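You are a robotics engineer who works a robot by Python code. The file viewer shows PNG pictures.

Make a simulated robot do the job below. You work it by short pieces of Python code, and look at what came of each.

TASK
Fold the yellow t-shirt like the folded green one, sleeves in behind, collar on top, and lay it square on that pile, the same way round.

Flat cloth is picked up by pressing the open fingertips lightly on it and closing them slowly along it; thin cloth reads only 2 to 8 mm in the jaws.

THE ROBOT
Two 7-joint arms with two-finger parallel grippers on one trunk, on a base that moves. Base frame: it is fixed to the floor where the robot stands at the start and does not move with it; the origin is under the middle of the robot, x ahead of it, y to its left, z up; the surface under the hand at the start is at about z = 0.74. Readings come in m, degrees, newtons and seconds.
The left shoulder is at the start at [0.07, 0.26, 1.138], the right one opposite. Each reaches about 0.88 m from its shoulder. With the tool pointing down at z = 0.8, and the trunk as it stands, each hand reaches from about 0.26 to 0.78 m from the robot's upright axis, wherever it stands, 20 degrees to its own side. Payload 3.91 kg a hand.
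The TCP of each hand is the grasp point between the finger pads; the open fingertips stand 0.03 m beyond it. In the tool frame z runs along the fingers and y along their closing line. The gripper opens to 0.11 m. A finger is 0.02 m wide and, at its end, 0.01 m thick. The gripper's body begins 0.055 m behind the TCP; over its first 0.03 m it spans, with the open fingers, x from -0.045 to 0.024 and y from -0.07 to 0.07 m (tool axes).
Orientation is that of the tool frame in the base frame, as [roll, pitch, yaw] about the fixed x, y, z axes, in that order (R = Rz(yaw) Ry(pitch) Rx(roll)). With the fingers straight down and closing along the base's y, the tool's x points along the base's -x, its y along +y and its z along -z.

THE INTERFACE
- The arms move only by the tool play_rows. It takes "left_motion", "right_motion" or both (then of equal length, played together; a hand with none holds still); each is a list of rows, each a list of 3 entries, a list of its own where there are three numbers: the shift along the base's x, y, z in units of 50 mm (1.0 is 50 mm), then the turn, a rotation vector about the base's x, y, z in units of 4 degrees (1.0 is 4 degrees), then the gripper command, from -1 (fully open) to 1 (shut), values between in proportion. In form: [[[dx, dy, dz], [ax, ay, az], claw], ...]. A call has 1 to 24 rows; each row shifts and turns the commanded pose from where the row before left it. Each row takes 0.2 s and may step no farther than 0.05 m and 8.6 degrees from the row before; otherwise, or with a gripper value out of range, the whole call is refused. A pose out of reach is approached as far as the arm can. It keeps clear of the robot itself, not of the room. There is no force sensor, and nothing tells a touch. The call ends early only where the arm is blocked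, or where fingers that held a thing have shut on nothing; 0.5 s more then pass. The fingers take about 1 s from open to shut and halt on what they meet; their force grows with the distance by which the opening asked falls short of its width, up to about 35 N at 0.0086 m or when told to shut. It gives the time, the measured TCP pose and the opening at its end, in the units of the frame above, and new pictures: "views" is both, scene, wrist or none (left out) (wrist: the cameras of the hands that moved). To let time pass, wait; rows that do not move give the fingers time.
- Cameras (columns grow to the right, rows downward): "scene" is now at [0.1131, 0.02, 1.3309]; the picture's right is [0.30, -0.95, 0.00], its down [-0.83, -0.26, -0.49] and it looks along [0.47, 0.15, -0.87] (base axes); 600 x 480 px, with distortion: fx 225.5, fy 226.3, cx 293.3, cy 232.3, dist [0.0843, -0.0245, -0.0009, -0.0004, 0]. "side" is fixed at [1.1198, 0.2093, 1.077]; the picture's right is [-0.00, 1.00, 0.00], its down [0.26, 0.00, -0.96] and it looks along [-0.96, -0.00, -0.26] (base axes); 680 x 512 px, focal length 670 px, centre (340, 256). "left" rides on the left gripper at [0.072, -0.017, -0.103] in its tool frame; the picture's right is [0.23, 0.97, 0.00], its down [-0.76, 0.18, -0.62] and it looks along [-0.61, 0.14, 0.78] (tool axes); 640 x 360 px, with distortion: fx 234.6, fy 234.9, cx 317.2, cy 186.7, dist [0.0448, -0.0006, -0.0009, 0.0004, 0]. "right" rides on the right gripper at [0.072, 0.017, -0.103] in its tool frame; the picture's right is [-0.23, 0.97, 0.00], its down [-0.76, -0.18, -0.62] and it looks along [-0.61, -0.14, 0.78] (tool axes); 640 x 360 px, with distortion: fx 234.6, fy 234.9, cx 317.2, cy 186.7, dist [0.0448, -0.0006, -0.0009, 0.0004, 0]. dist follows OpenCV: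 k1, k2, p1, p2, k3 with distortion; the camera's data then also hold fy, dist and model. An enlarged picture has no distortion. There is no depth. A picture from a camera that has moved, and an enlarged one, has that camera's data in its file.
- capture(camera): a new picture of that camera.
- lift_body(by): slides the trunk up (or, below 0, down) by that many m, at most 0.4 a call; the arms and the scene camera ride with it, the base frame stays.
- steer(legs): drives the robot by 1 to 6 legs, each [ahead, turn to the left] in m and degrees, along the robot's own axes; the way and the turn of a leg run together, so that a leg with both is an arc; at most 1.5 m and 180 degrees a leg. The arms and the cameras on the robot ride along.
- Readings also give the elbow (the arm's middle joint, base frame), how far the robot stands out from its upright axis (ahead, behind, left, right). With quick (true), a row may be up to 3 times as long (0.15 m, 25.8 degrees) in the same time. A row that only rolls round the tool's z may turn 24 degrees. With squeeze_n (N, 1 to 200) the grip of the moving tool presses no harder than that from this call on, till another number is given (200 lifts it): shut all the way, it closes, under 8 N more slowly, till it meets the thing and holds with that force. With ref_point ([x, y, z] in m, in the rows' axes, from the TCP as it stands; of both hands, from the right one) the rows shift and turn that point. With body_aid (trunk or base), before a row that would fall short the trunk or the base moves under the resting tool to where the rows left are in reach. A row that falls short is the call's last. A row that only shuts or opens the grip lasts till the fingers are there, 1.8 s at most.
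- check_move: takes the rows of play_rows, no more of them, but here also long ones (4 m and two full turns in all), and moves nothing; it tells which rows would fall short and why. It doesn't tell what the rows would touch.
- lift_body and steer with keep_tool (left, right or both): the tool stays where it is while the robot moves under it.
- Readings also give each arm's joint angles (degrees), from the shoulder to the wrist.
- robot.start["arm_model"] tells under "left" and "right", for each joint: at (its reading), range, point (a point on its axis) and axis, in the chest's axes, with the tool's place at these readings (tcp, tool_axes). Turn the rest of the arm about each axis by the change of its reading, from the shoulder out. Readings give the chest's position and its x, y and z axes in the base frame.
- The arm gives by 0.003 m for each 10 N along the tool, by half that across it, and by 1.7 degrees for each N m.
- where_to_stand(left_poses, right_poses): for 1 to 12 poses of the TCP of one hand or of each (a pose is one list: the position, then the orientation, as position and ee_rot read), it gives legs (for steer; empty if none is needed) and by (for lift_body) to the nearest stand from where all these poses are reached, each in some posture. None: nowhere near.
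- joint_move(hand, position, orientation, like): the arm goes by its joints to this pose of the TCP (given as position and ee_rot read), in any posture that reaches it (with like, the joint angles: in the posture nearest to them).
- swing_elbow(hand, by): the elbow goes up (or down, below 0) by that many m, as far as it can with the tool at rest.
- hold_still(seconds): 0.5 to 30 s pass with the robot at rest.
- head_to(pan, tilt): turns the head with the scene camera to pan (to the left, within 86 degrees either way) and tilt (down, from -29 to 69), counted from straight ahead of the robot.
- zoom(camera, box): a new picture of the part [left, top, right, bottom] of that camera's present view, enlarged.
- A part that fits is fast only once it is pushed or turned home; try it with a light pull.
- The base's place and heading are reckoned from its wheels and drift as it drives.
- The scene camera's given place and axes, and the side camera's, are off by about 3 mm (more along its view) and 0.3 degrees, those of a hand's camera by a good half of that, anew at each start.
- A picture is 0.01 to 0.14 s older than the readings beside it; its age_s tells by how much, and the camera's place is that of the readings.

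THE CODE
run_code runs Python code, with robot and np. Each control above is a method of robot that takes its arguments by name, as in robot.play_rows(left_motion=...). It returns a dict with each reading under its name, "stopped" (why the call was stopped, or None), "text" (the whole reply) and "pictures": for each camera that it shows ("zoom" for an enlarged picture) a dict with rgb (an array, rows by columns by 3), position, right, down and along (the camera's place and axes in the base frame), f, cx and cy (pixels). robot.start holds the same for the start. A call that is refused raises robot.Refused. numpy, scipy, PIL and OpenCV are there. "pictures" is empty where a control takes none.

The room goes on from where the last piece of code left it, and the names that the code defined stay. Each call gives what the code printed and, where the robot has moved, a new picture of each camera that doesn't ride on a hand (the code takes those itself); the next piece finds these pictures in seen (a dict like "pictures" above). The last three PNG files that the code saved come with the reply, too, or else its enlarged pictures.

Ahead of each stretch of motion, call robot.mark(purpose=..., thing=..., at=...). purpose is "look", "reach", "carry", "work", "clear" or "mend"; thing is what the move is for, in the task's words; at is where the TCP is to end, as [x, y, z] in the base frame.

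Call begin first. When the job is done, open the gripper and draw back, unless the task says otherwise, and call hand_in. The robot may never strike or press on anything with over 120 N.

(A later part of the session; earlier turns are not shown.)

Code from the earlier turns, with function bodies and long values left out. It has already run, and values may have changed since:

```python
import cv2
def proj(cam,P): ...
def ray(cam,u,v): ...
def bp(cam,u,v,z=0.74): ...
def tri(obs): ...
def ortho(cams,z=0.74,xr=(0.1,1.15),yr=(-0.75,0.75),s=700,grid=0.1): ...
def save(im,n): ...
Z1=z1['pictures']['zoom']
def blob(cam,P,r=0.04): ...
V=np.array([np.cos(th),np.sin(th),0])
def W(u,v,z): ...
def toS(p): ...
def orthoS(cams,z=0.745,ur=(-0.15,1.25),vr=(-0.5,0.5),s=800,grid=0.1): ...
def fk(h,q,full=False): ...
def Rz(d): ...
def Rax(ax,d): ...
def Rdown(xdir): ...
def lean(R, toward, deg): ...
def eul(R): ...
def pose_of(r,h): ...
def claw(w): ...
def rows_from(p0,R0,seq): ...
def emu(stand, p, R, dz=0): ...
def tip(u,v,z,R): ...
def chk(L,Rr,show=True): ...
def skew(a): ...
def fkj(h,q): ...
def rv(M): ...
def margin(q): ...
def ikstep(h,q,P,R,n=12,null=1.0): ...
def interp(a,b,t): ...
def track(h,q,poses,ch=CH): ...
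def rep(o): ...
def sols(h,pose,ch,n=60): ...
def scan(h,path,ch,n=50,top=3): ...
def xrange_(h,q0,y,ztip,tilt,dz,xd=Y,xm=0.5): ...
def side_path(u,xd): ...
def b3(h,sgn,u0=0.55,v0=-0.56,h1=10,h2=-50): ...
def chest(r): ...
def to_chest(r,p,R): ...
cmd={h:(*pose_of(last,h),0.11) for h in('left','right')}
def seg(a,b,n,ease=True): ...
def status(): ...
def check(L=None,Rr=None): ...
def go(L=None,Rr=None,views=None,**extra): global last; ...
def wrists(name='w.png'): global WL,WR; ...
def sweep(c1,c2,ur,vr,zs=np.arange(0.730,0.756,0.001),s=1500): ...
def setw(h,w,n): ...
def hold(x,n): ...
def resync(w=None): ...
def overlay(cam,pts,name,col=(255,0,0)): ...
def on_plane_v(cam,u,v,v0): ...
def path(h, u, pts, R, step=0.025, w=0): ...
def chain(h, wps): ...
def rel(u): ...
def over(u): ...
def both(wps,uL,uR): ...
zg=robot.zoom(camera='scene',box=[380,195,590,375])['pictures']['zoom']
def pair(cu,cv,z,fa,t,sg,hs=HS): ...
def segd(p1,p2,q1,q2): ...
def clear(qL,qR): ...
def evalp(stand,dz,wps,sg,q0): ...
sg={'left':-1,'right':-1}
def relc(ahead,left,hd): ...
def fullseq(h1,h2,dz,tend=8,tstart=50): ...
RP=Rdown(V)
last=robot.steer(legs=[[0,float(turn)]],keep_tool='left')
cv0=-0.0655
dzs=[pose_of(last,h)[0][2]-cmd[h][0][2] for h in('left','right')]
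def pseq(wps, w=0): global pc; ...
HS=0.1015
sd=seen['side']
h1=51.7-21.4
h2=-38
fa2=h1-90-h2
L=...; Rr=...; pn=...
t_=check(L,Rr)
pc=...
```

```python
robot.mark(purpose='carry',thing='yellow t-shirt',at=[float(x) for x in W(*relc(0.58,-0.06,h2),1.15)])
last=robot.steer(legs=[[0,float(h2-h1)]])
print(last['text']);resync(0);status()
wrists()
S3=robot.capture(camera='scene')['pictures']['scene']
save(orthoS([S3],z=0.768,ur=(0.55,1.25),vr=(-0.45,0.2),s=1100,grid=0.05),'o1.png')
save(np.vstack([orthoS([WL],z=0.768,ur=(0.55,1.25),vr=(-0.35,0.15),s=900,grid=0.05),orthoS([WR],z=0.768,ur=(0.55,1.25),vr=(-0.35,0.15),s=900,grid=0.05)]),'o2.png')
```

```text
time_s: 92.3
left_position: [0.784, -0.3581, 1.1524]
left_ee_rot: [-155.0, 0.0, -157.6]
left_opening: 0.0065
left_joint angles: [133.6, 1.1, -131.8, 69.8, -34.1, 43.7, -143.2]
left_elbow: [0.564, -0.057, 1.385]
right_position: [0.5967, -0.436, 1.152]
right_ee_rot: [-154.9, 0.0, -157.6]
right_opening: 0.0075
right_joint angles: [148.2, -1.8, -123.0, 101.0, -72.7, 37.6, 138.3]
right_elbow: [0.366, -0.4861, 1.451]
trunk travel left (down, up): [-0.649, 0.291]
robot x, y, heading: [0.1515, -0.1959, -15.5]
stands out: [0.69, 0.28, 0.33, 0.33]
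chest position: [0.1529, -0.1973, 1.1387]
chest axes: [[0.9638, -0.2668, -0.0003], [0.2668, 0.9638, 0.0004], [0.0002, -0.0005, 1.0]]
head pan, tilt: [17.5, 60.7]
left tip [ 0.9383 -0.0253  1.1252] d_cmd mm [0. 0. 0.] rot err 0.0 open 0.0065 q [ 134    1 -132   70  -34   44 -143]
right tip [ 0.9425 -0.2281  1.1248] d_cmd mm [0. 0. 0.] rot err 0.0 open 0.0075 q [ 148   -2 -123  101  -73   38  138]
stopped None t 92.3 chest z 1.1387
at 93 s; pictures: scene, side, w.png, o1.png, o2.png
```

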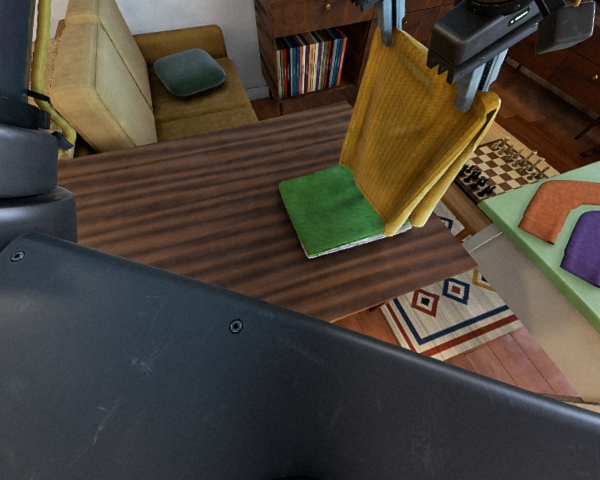

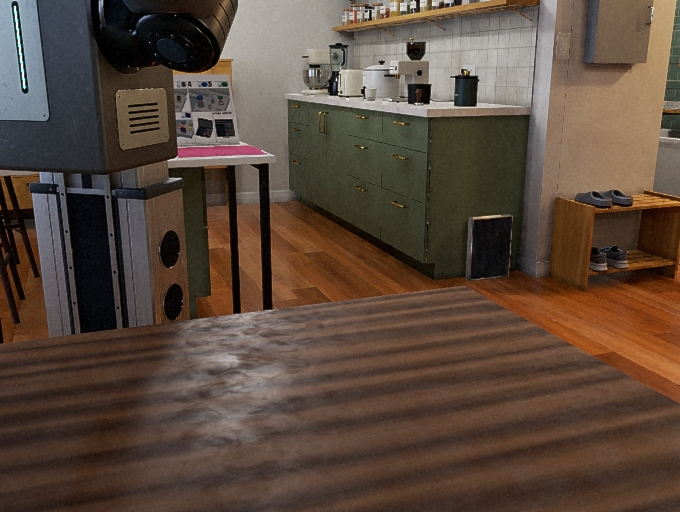

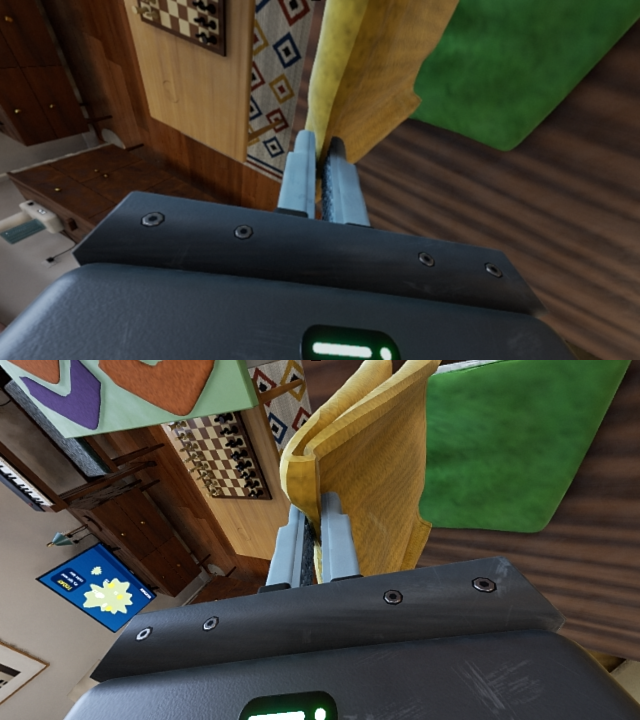

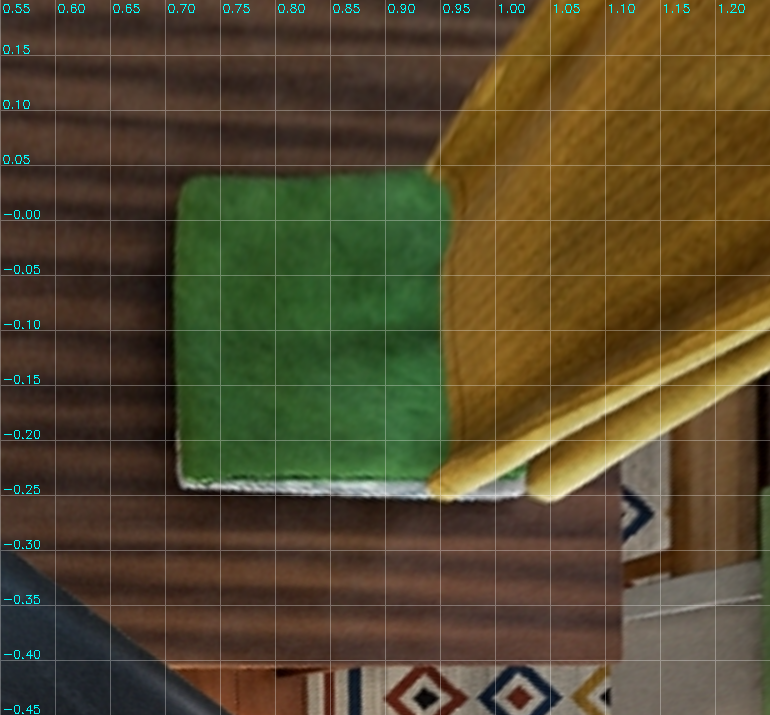

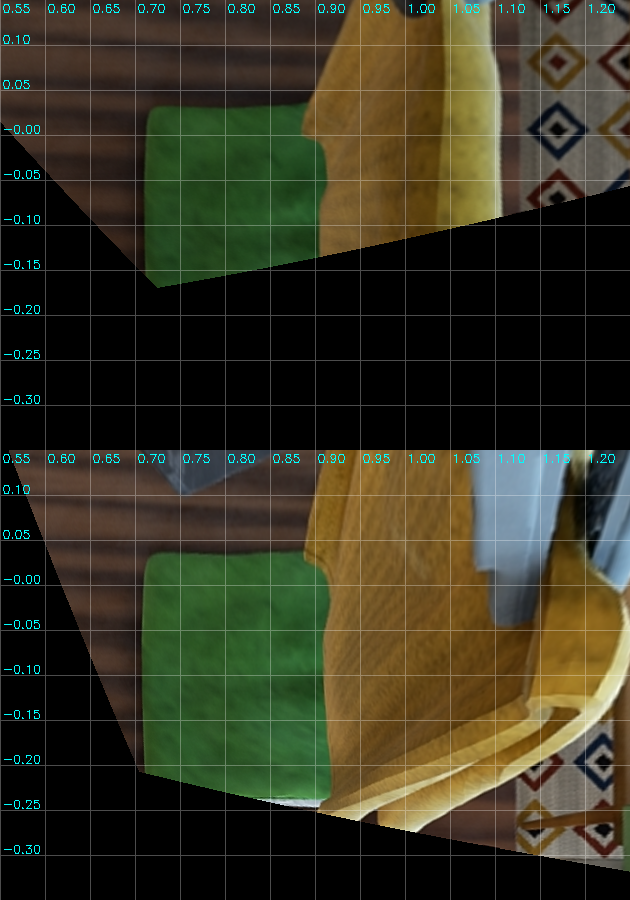

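```python
def pair_now():
    pl,Rl=pose_of(last,'left');pr,Rr_=pose_of(last,'right')
    a_=toS(pl+0.03*Rl[:,2]);b_=toS(pr+0.03*Rr_[:,2]);c_=(a_+b_)/2
    fa=-90+np.degrees(np.arctan2(b_[0]-a_[0],a_[1]-b_[1]))
    return (c_[0],c_[1],c_[2],fa,np.degrees(np.arccos(-Rl[2,2])))
pc=pair_now();print(np.round(pc,3))
print('hem far corner',(lambda r:(np.round(toS(r[0]),3),np.round(r[1],3)))(tri([(S3,340,165),(WL,421,103),(WR,432,165)])))
cv=-0.101
w1=[(0.96,-0.122,1.125,-89,28,2),(1.085,cv-0.002,1.122,-90,46,8),(1.10,cv,1.115,-90,48,2)]
w2=[(1.095,cv,1.085,-90,48,2),(1.02,cv,1.058,-90,45,4),(0.90,cv,0.935,-90,30,7),(0.775,cv,0.81,-90,10,8),(0.745,cv,0.784,-90,6,3)]
L,Rr,pn=pseq(w1);t1=check(L,Rr);print(t1)
La,Ra,_=pseq([(*w[:5],1) for w in w1+w2]+[(0.715,cv,0.787,-90,3,1),(0.70,cv,0.88,-90,0,1)]);t2=check(La,Ra);print(t2)
if t1.startswith('every'):
    robot.mark(purpose='carry',thing='yellow t-shirt',at=[float(x) for x in Rr[-1][0]])
    go(L,Rr);pc=pn
    wrists()
    zz=robot.zoom(camera='scene',box=[270,60,530,268])['pictures']['zoom'];save(zz['rgb'],'a.png')
```

```text
[  0.94   -0.127   1.125 -88.804  25.   ]
hem far corner (array([ 0.888, -0.017,  0.841]), array([0.009, 0.007, 0.004]))
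every row is in reach
every row is in reach
left tip [ 1.0994e+00 -2.0000e-04  1.1150e+00] d_cmd mm [-0.6 -0.6  0. ] rot err 0.2 open 0.0065 q [ 115   -9 -129   40  -19   36 -145]
right tip [ 1.0994 -0.2025  1.1147] d_cmd mm [-0.5  0.  -0.3] rot err 0.1 open 0.0073 q [ 141   -6 -141   94  -74   16  130]
stopped None t 97.5 chest z 1.1389
at 98 s; pictures: scene, side, w.png, a.png
```

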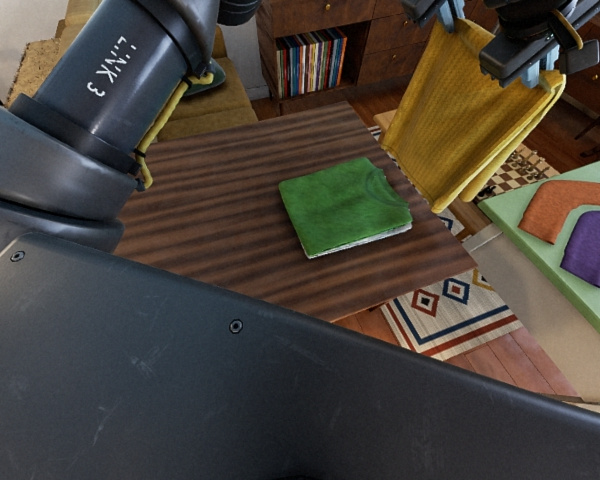

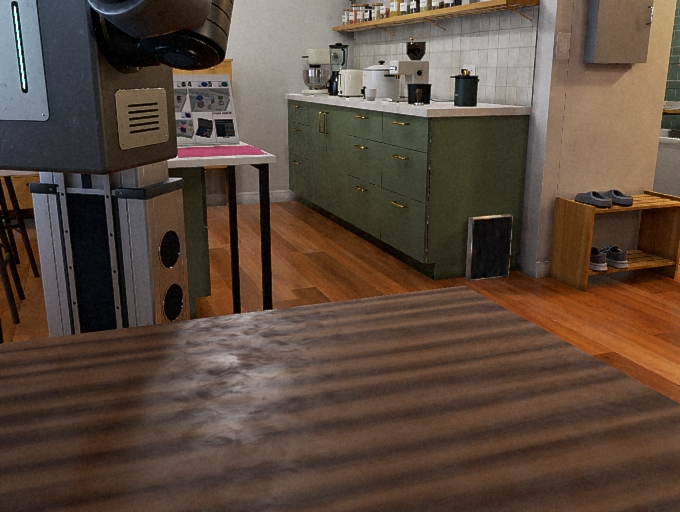

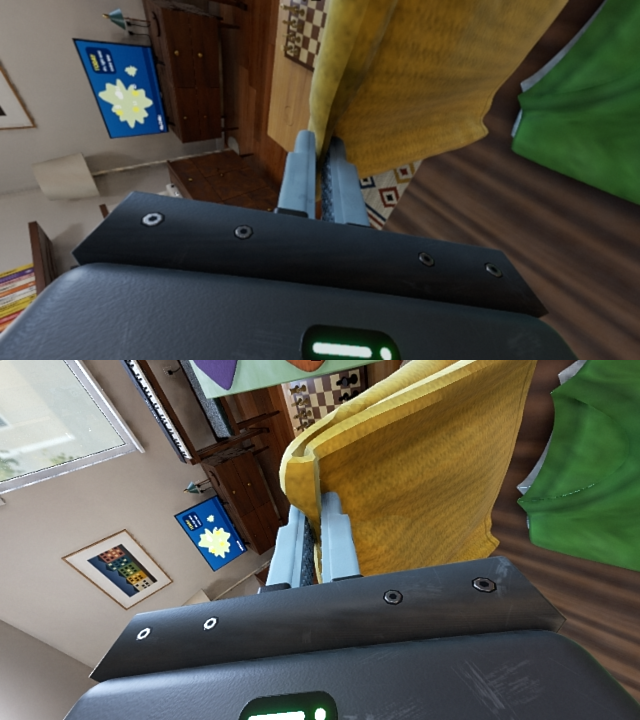

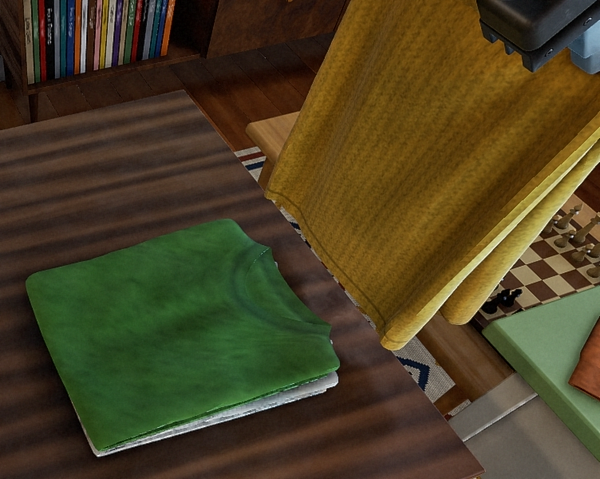

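```python
def T(obs):
    p,r=tri(obs);return np.round(toS(p),3),np.round(r,3)
print('hem far',T([(zz,265,196),(WL,489,134),(WR,499,182)]))
print('green collar tip far',T([(zz,270,249),(WL,518,96),(WR,518,139)]))
print('hem near on v=-0.245',np.round(on_plane_v(zz,390,349,-0.245),3),'shoulder near',np.round(on_plane_v(zz,456,324,-0.245),3))
ZG=zz
save(orthoS([zz],z=0.768,ur=(0.65,1.2),vr=(-0.3,0.15),s=1500,grid=0.05),'o2.png')
```

```text
hem far (array([1.061, 0.019, 0.818]), array([0.002, 0.001, 0.002]))
green collar tip far (array([ 1.067, -0.025,  0.758]), array([0.002, 0.002, 0.002]))
hem near on v=-0.245 [ 1.08  -0.245  0.806] shoulder near [ 1.166 -0.245  0.817]
at 98 s; pictures: o2.png
```

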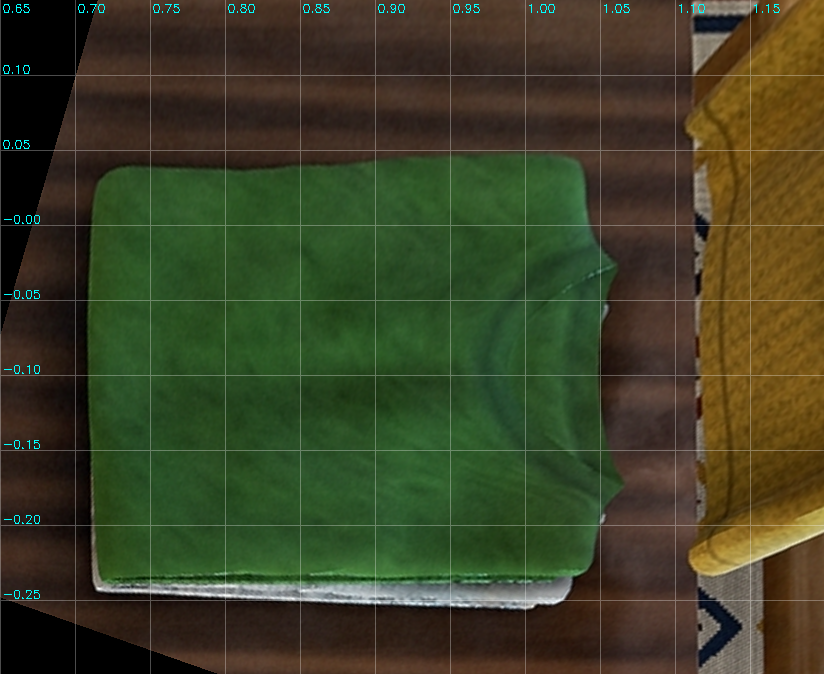

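```python
cv=-0.098;fa=-89.3
w2=[(1.099,cv,1.10,fa,48,1),(1.090,cv,1.076,fa,48,2),(1.02,cv,1.052,fa,45,4),(0.90,cv,0.932,fa,30,7),(0.78,cv,0.812,fa,11,7),(0.752,cv,0.785,fa,7,3)]
L,Rr,pn=pseq(w2);t1=check(L,Rr);print(t1)
if t1.startswith('every'):
    robot.mark(purpose='carry',thing='yellow t-shirt',at=[float(x) for x in Rr[-1][0]])
    go(L,Rr);pc=pn
    wrists()
    zz=robot.zoom(camera='scene',box=[260,130,440,274])['pictures']['zoom'];save(zz['rgb'],'a.png')
    save(np.vstack([orthoS([c_],z=0.778,ur=(0.62,1.17),vr=(-0.3,0.1),s=1100,grid=0.05) for c_ in (zz,WL)]),'o2.png')
```

```text
every row is in reach
left tip [0.7539 0.003  0.79  ] d_cmd mm [ 2.8 -0.7  4.9] rot err 0.8 open 0.008 q [ 105   19 -131   94  -46    8 -157]
right tip [ 0.7559 -0.1992  0.789 ] d_cmd mm [2.4 0.1 3.9] rot err 0.6 open 0.0085 q [ 101  -16 -116   98  -68    4  166]
stopped None t 103.9 chest z 1.1398
at 104 s; pictures: scene, side, w.png, a.png, o2.png
```

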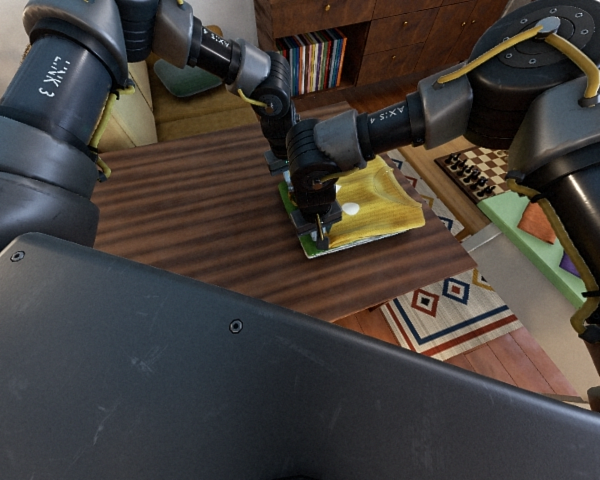

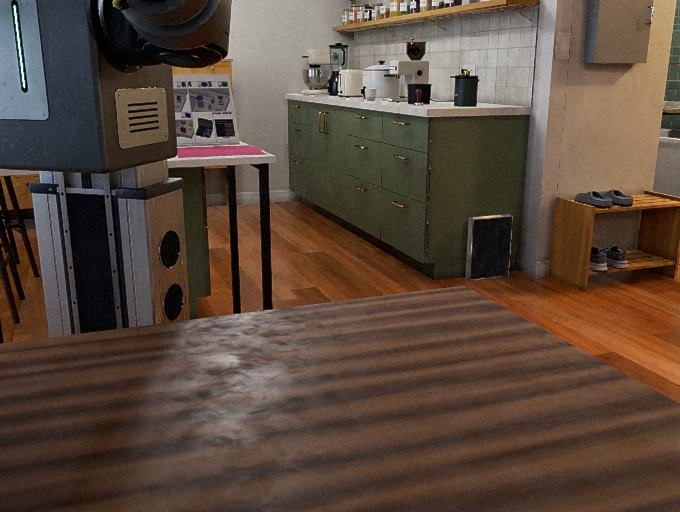

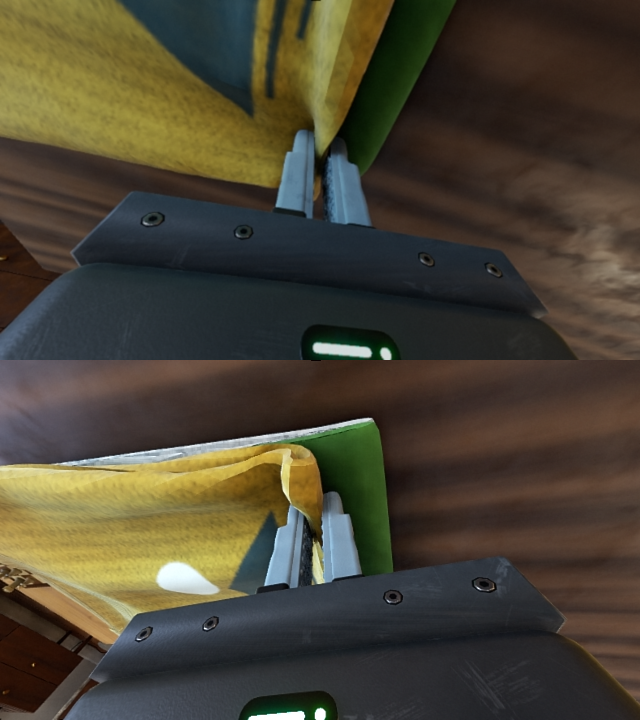

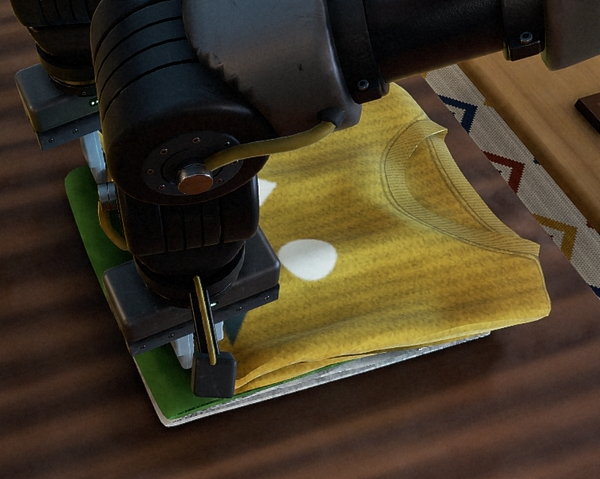

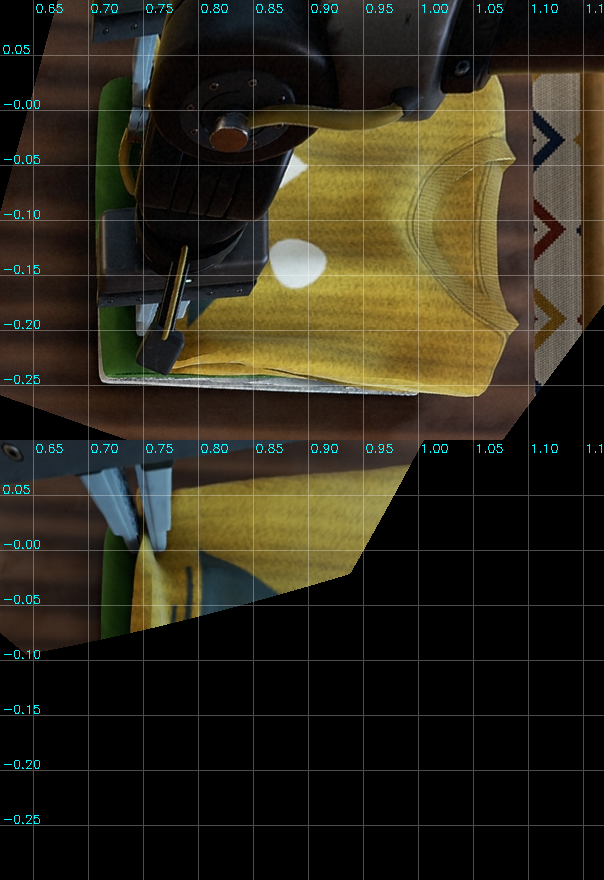

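```python
a=robot.zoom(camera='right', box=[0,60,340,300])['pictures']['zoom'];save(a['rgb'],'a.png')
b=robot.zoom(camera='scene', box=[330,150,440,245])['pictures']['zoom'];save(b['rgb'],'b.png')
print('sun',T([(zz,308,260),(WR,187,217)]))
print('green near-left corner',T([(zz,168,418),(WR,374,62)]))
for nm,ur,vr in (('g fold near',(0.70,0.745),(-0.245,-0.19)),('g mid',(0.8,0.9),(-0.15,-0.05)),('g collar',(0.95,1.04),(-0.18,-0.03))):
    print(nm,sweep(ZG,Z1,ur,vr,zs=np.arange(0.745,0.80,0.002),s=1000),sweep(ZG,zg,ur,vr,zs=np.arange(0.745,0.80,0.002),s=1000))
im=zz['rgb'].copy()
# outline of the green shirt from the earlier picture of the same camera pose
gz=orthoS([ZG],z=0.772,ur=(0.62,1.17),vr=(-0.3,0.1),s=1400,grid=0).astype(int)
gm=((gz[...,1]>gz[...,0]*1.25)&(gz[...,1]>gz[...,2]*1.2)).astype(np.uint8)
gm=cv2.morphologyEx(gm,cv2.MORPH_CLOSE,np.ones((7,7),np.uint8))
cn=max(cv2.findContours(gm,cv2.RETR_EXTERNAL,cv2.CHAIN_APPROX_NONE)[0],key=cv2.contourArea)
print('green rect',cv2.minAreaRect(cn))
def cmpimg(cam,z):
    o=orthoS([cam],z=z,ur=(0.62,1.17),vr=(-0.3,0.1),s=1400,grid=0.05);cv2.drawContours(o,[cn],-1,(255,0,0),1);return o
save(cmpimg(zz,0.782),'o2.png')
```

```text
sun (array([ 0.88 , -0.15 ,  0.794]), array([0.001, 0.001]))
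green near-left corner (array([ 0.717, -0.238,  0.774]), array([0.001, 0.001]))
g fold near (np.float64(0.761), 0.73) (np.float64(0.793), 0.96)
g mid (np.float64(0.779), 0.51) (np.float64(0.799), 0.66)
g collar (np.float64(0.775), 0.31) (np.float64(0.799), 0.49)
green rect ((366.90386962890625, 281.15240478515625), (397.9256591796875, 494.99530029296875), 88.56790161132812)
at 104 s; pictures: a.png, b.png, o2.png
```

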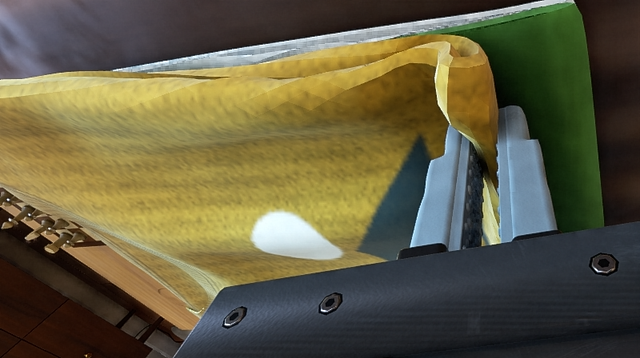

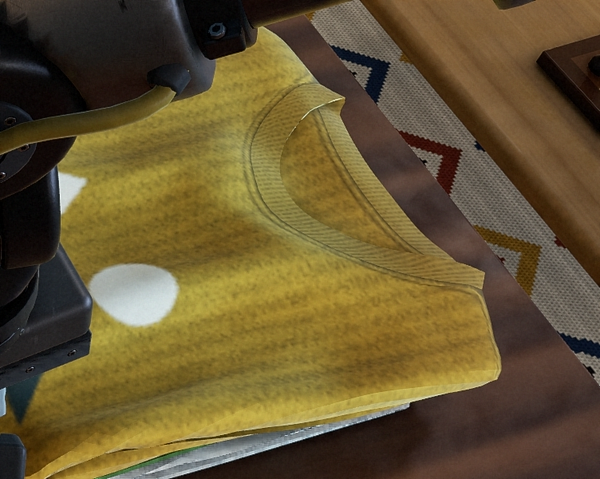

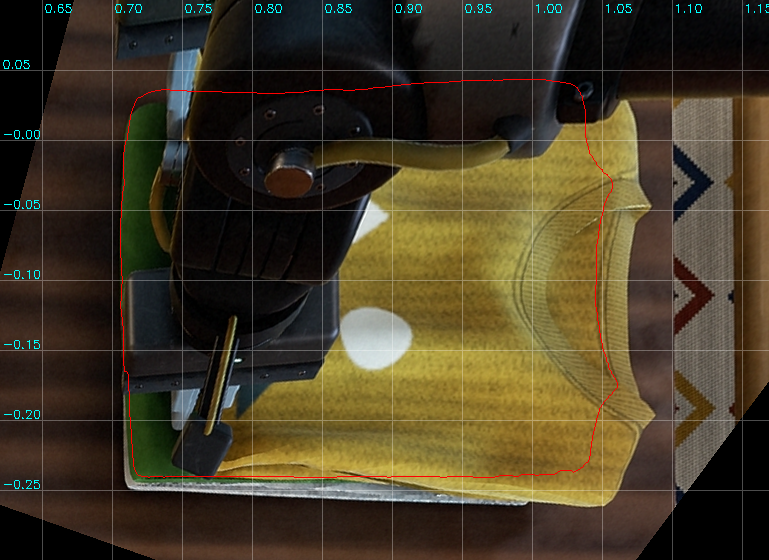

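```python
w3=[(0.753,cv,0.797,fa,7,2),(0.742,-0.096,0.803,-87.6,7,3),(0.731,-0.095,0.797,-87.3,6,3)]
L,Rr,pn=pseq(w3);t1=check(L,Rr);print(t1)
if t1.startswith('every'):
    robot.mark(purpose='carry',thing='yellow t-shirt',at=[float(x) for x in Rr[-1][0]])
    go(L,Rr);pc=pn
    wrists()
    zz=robot.zoom(camera='scene',box=[260,130,440,274])['pictures']['zoom'];save(zz['rgb'],'a.png')
    save(cmpimg(zz,0.784),'o2.png')
```

```text
every row is in reach
left tip [0.7264 0.007  0.7978] d_cmd mm [0.1 0.7 0.8] rot err 0.3 open 0.0065 q [ 107   22 -131   98  -48    8 -156]
right tip [ 0.7359 -0.1963  0.7975] d_cmd mm [0.2 0.1 0.5] rot err 0.2 open 0.0073 q [ 102  -17 -114   98  -68    6  164]
stopped None t 106.5 chest z 1.1395
at 107 s; pictures: scene, side, w.png, a.png, o2.png
```

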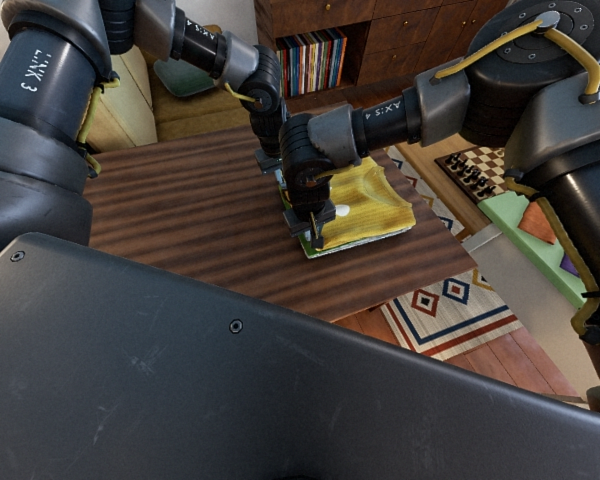

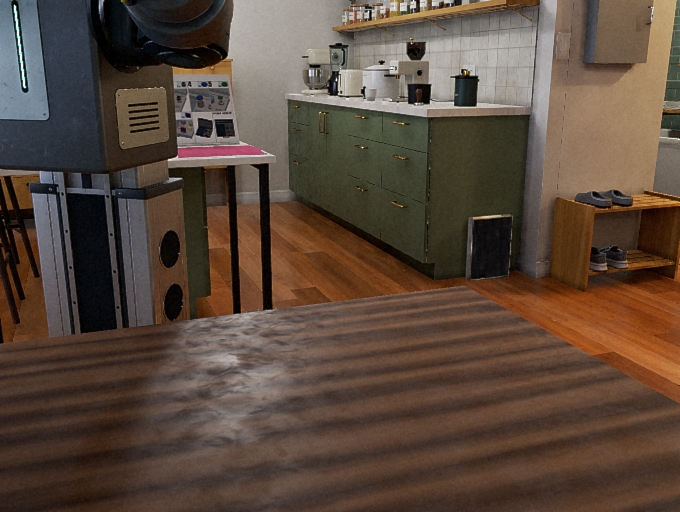

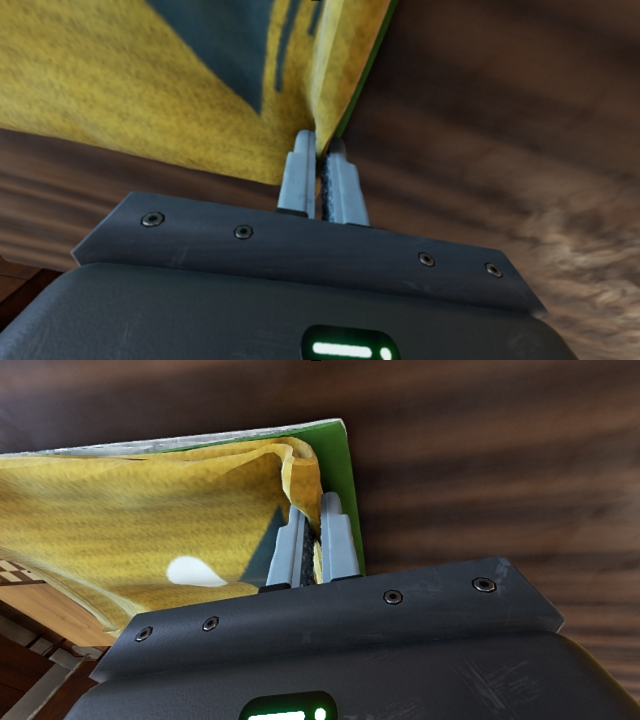

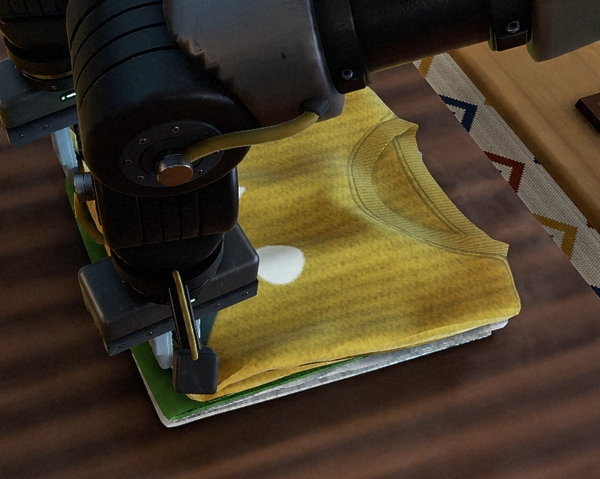

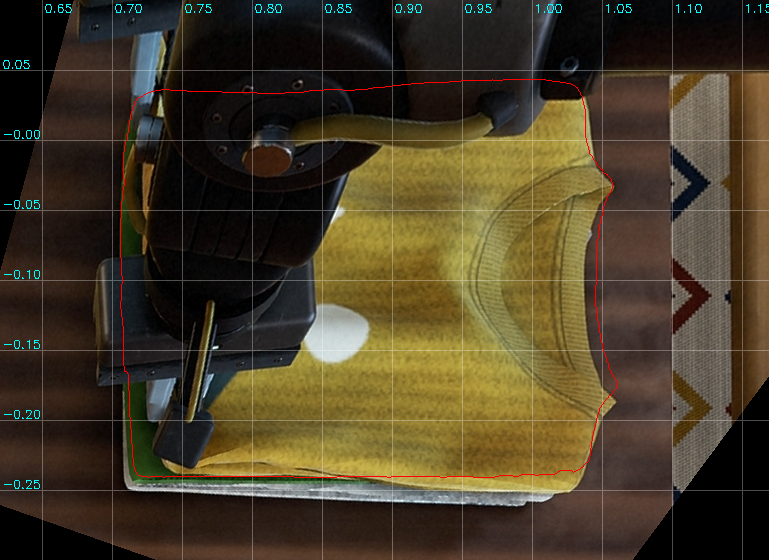

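```python
L=[];Rr=[]
for wp,w0,w1_ in [((0.714,-0.095,0.797,-87.3,4,4),0.006,0.04),((0.698,-0.095,0.822,-87.3,2,3),0.04,0.05),((0.685,-0.095,0.87,-87.3,0,2),0.05,0.07),((0.66,-0.06,0.95,-80,0,4),0.07,0.11)]:
    l_,r_,pc2=pseq([wp]);n=len(l_)
    L+=[(p,R,w0+(w1_-w0)*(i+1)/n) for i,(p,R,_) in enumerate(l_)];Rr+=[(p,R,w0+(w1_-w0)*(i+1)/n) for i,(p,R,_) in enumerate(r_)]
    pc=pc2
t1=check(L,Rr);print(t1)
if t1.startswith('every'):
    robot.mark(purpose='clear',thing='yellow t-shirt',at=[float(x) for x in Rr[-1][0]])
    go(L,Rr)
    wrists()
    zz=robot.zoom(camera='scene',box=[260,130,440,274])['pictures']['zoom'];save(zz['rgb'],'a.png')
    save(np.vstack([cmpimg(c_,0.786) for c_ in(zz,WL)]),'o2.png')
else: pc=(0.731,-0.095,0.797,-87.3,6)
```

```text
every row is in reach
left tip [0.6424 0.0401 0.9503] d_cmd mm [-0.   0.   0.3] rot err 0.3 open 0.1098 q [ 126   30 -130  103  -64   25 -156]
right tip [ 0.6778 -0.1598  0.95  ] d_cmd mm [0.3 0.1 0. ] rot err 0.1 open 0.1095 q [117 -19 -99  89 -72  26 153]
stopped None t 110.1 chest z 1.1393
at 110 s; pictures: scene, side, w.png, a.png, o2.png
```

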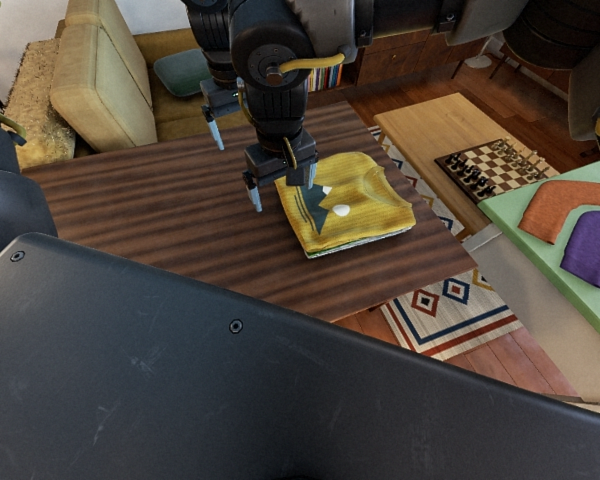

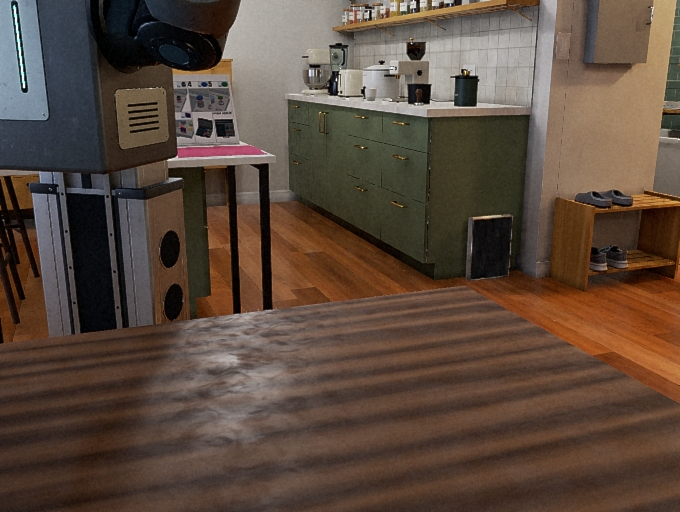

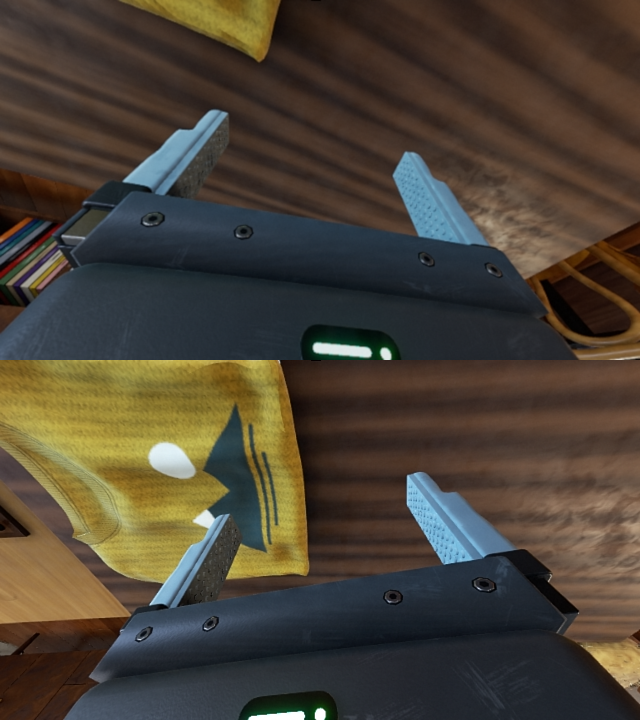

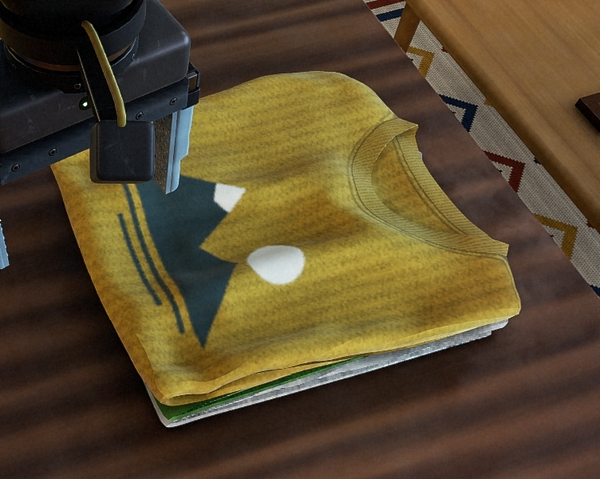

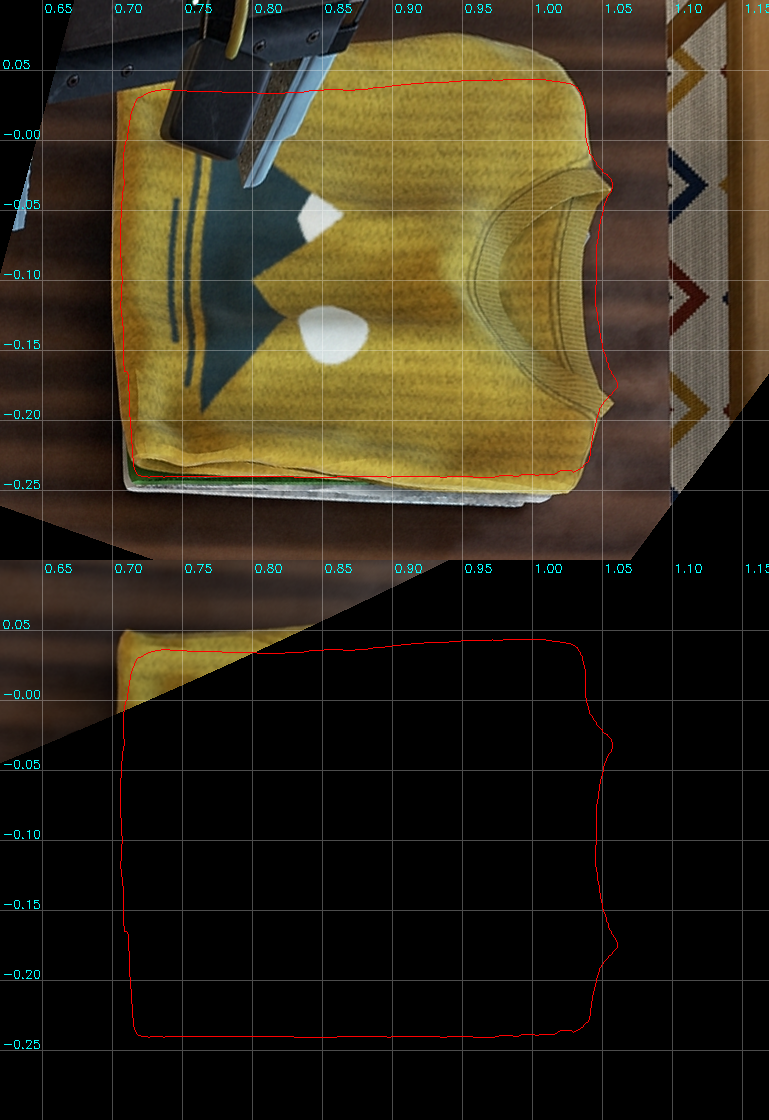

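```python
a=robot.zoom(camera='right', box=[0,0,340,240])['pictures']['zoom'];save(a['rgb'],'a.png')
b=robot.zoom(camera='scene', box=[305,140,405,220])['pictures']['zoom'];save(b['rgb'],'b.png')
save(np.vstack([cmpimg(a,0.79),cmpimg(a,0.81)]),'o2.png')
zs=np.arange(0.76,0.84,0.002)
for nm,ur,vr in (('sun',(0.82,0.89),(-0.17,-0.11)),('print',(0.73,0.78),(-0.19,-0.1)),('collar',(0.94,1.0),(-0.12,-0.03)),('collar tip',(0.99,1.05),(-0.07,-0.01)),('far1',(0.92,0.99),(-0.02,0.04)),('mid',(0.88,0.94),(-0.09,-0.02))):
    print(nm,sweep(zz,a,ur,vr,zs=zs,s=1200))
```

```text
sun (np.float64(0.796), 0.92)
print (np.float64(0.798), 0.78)
collar (np.float64(0.784), 0.75)
collar tip (np.float64(0.778), 0.51)
far1 (np.float64(0.786), 0.33)
mid (np.float64(0.808), 0.77)
at 110 s; pictures: a.png, b.png, o2.png
```

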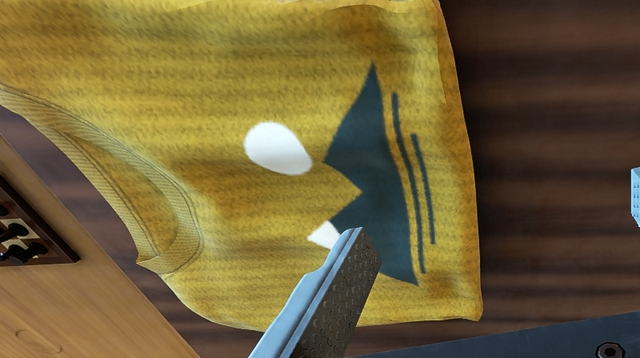

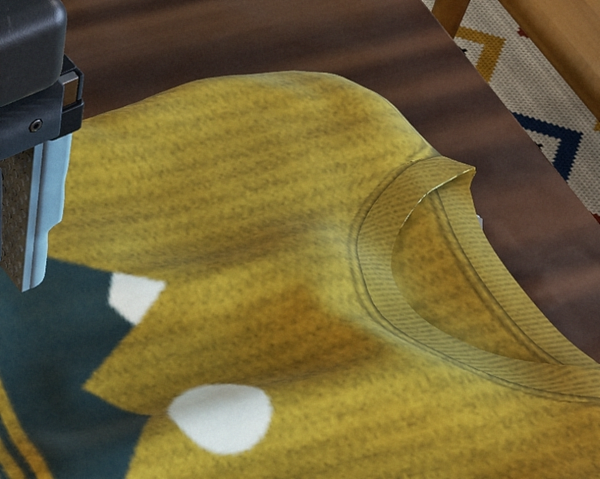

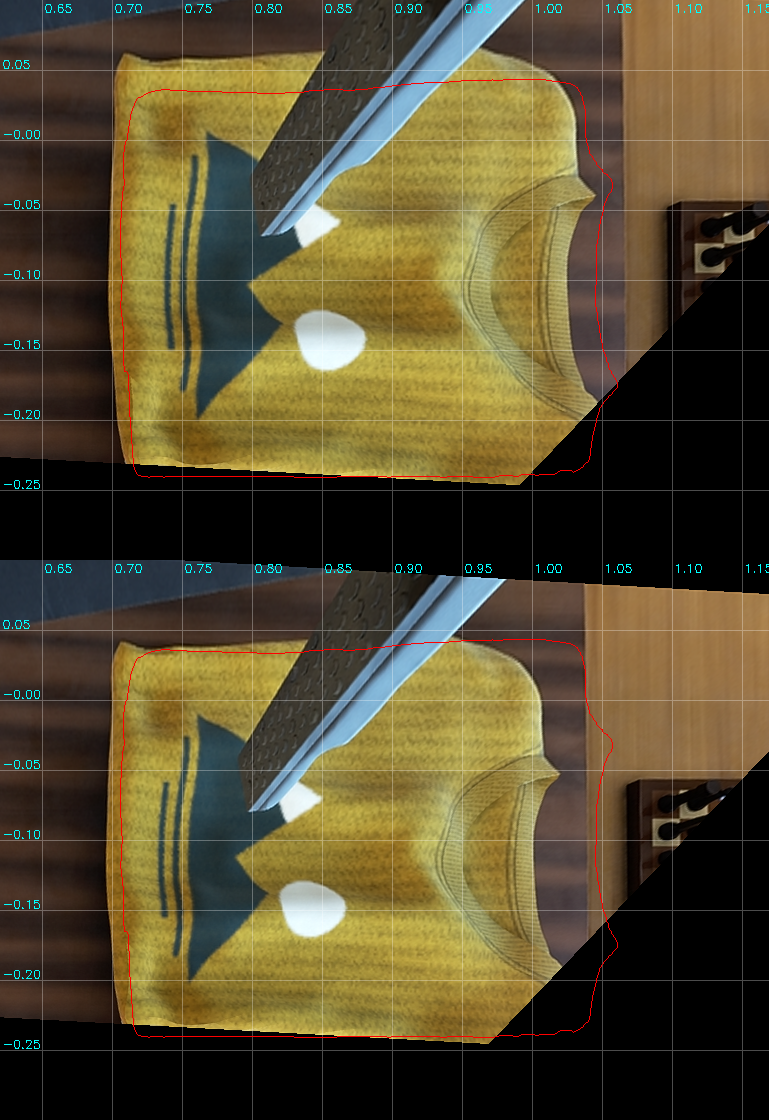

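```python
Rl=lean(cmd['left'][1],-V,18);pl=tip(0.645,0.06,1.02,Rl)
cam=dict(WL);p0,R0_=pose_of(last,'left')
M=Rl@R0_.T
cam['position']=pl+M@(WL['position']-p0)
for k in('right','down','along'):cam[k]=M@WL[k]
print(np.round(toS(cam['position']),3),np.round(proj(cam,[W(0.72,0.05,0.79),W(0.9,0.05,0.79),W(1.05,0.04,0.78),W(1.05,0.12,0.74)])))
L=seg(cmd['left'],(pl,Rl,0.11),5)
Rr=seg(cmd['right'],(tip(0.65,-0.17,1.02,cmd['right'][1]),cmd['right'][1],0.11),5)
t1=check(L,Rr);print(t1)
if t1.startswith('every'):
    robot.mark(purpose='clear',thing='yellow t-shirt',at=[float(x) for x in pl])
    go(L,Rr)
    wrists()
    a=robot.zoom(camera='left', box=[20,0,340,180])['pictures']['zoom'];save(a['rgb'],'a.png')
    zz=robot.zoom(camera='scene',box=[260,130,440,274])['pictures']['zoom']
    save(np.vstack([cmpimg(c_,0.795) for c_ in(zz,a)]),'o2.png')
```

```text
[0.675 0.036 1.168] [[252.  88.]
 [102.  22.]
 [-77. -70.]
 [-19.  29.]]
every row is in reach
left tip [0.6458 0.0593 1.0202] d_cmd mm [ 0.8 -0.8  0.2] rot err 0.2 open 0.1098 q [ 131   22 -146   80  -60   61 -172]
right tip [ 0.6503 -0.1705  1.0201] d_cmd mm [ 0.4 -0.6  0.1] rot err 0.1 open 0.1095 q [121 -21 -88  84 -83  29 151]
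stopped None t 112.7 chest z 1.1391
at 113 s; pictures: scene, side, w.png, a.png, o2.png
```

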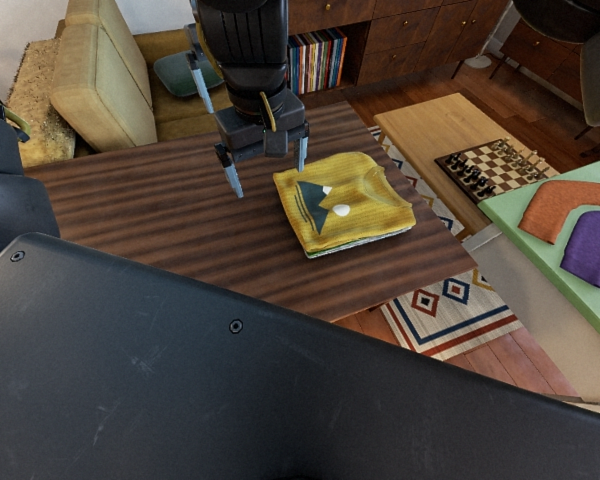

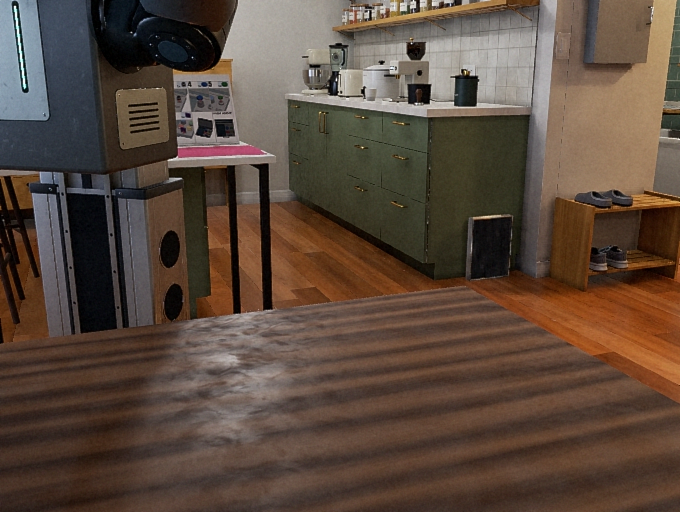

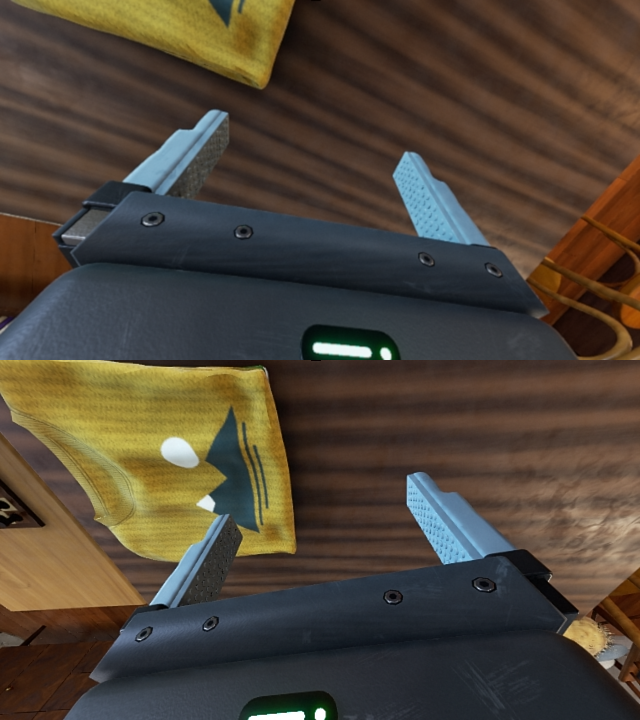

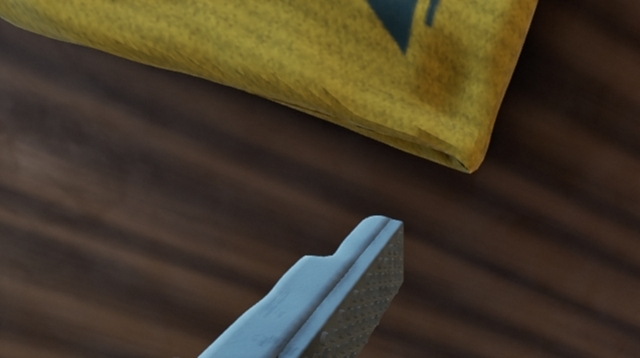

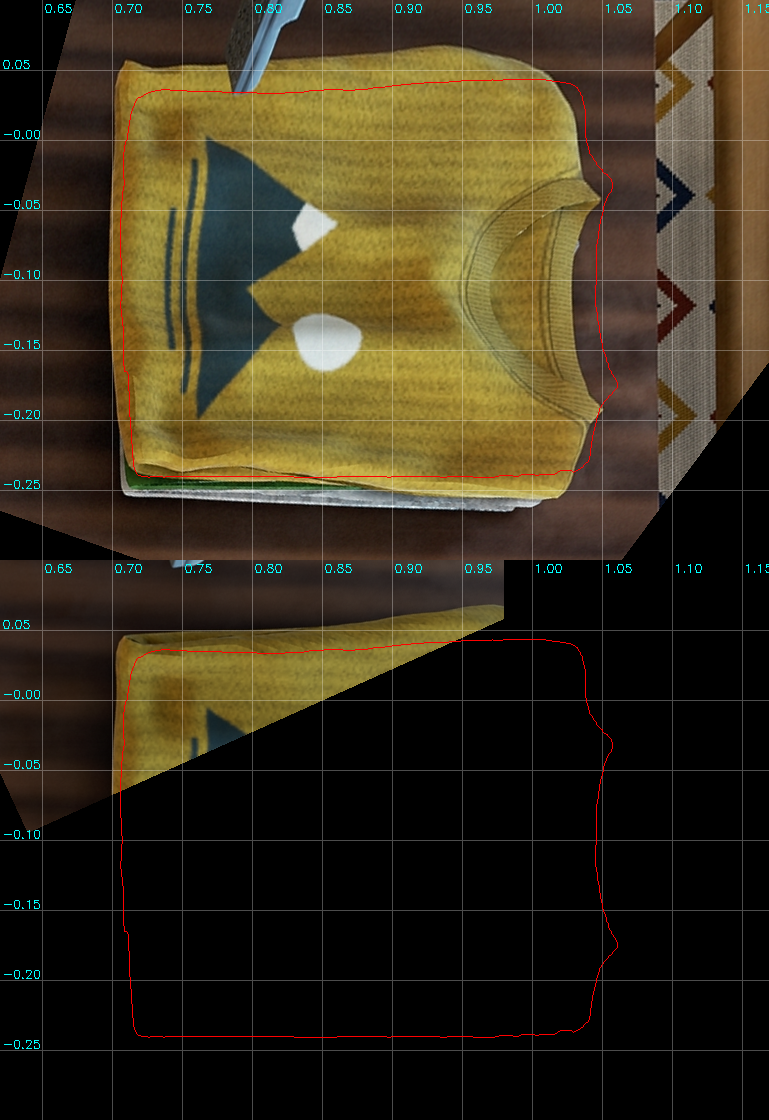

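Request:
hand_in()

```text
Handed in.
```

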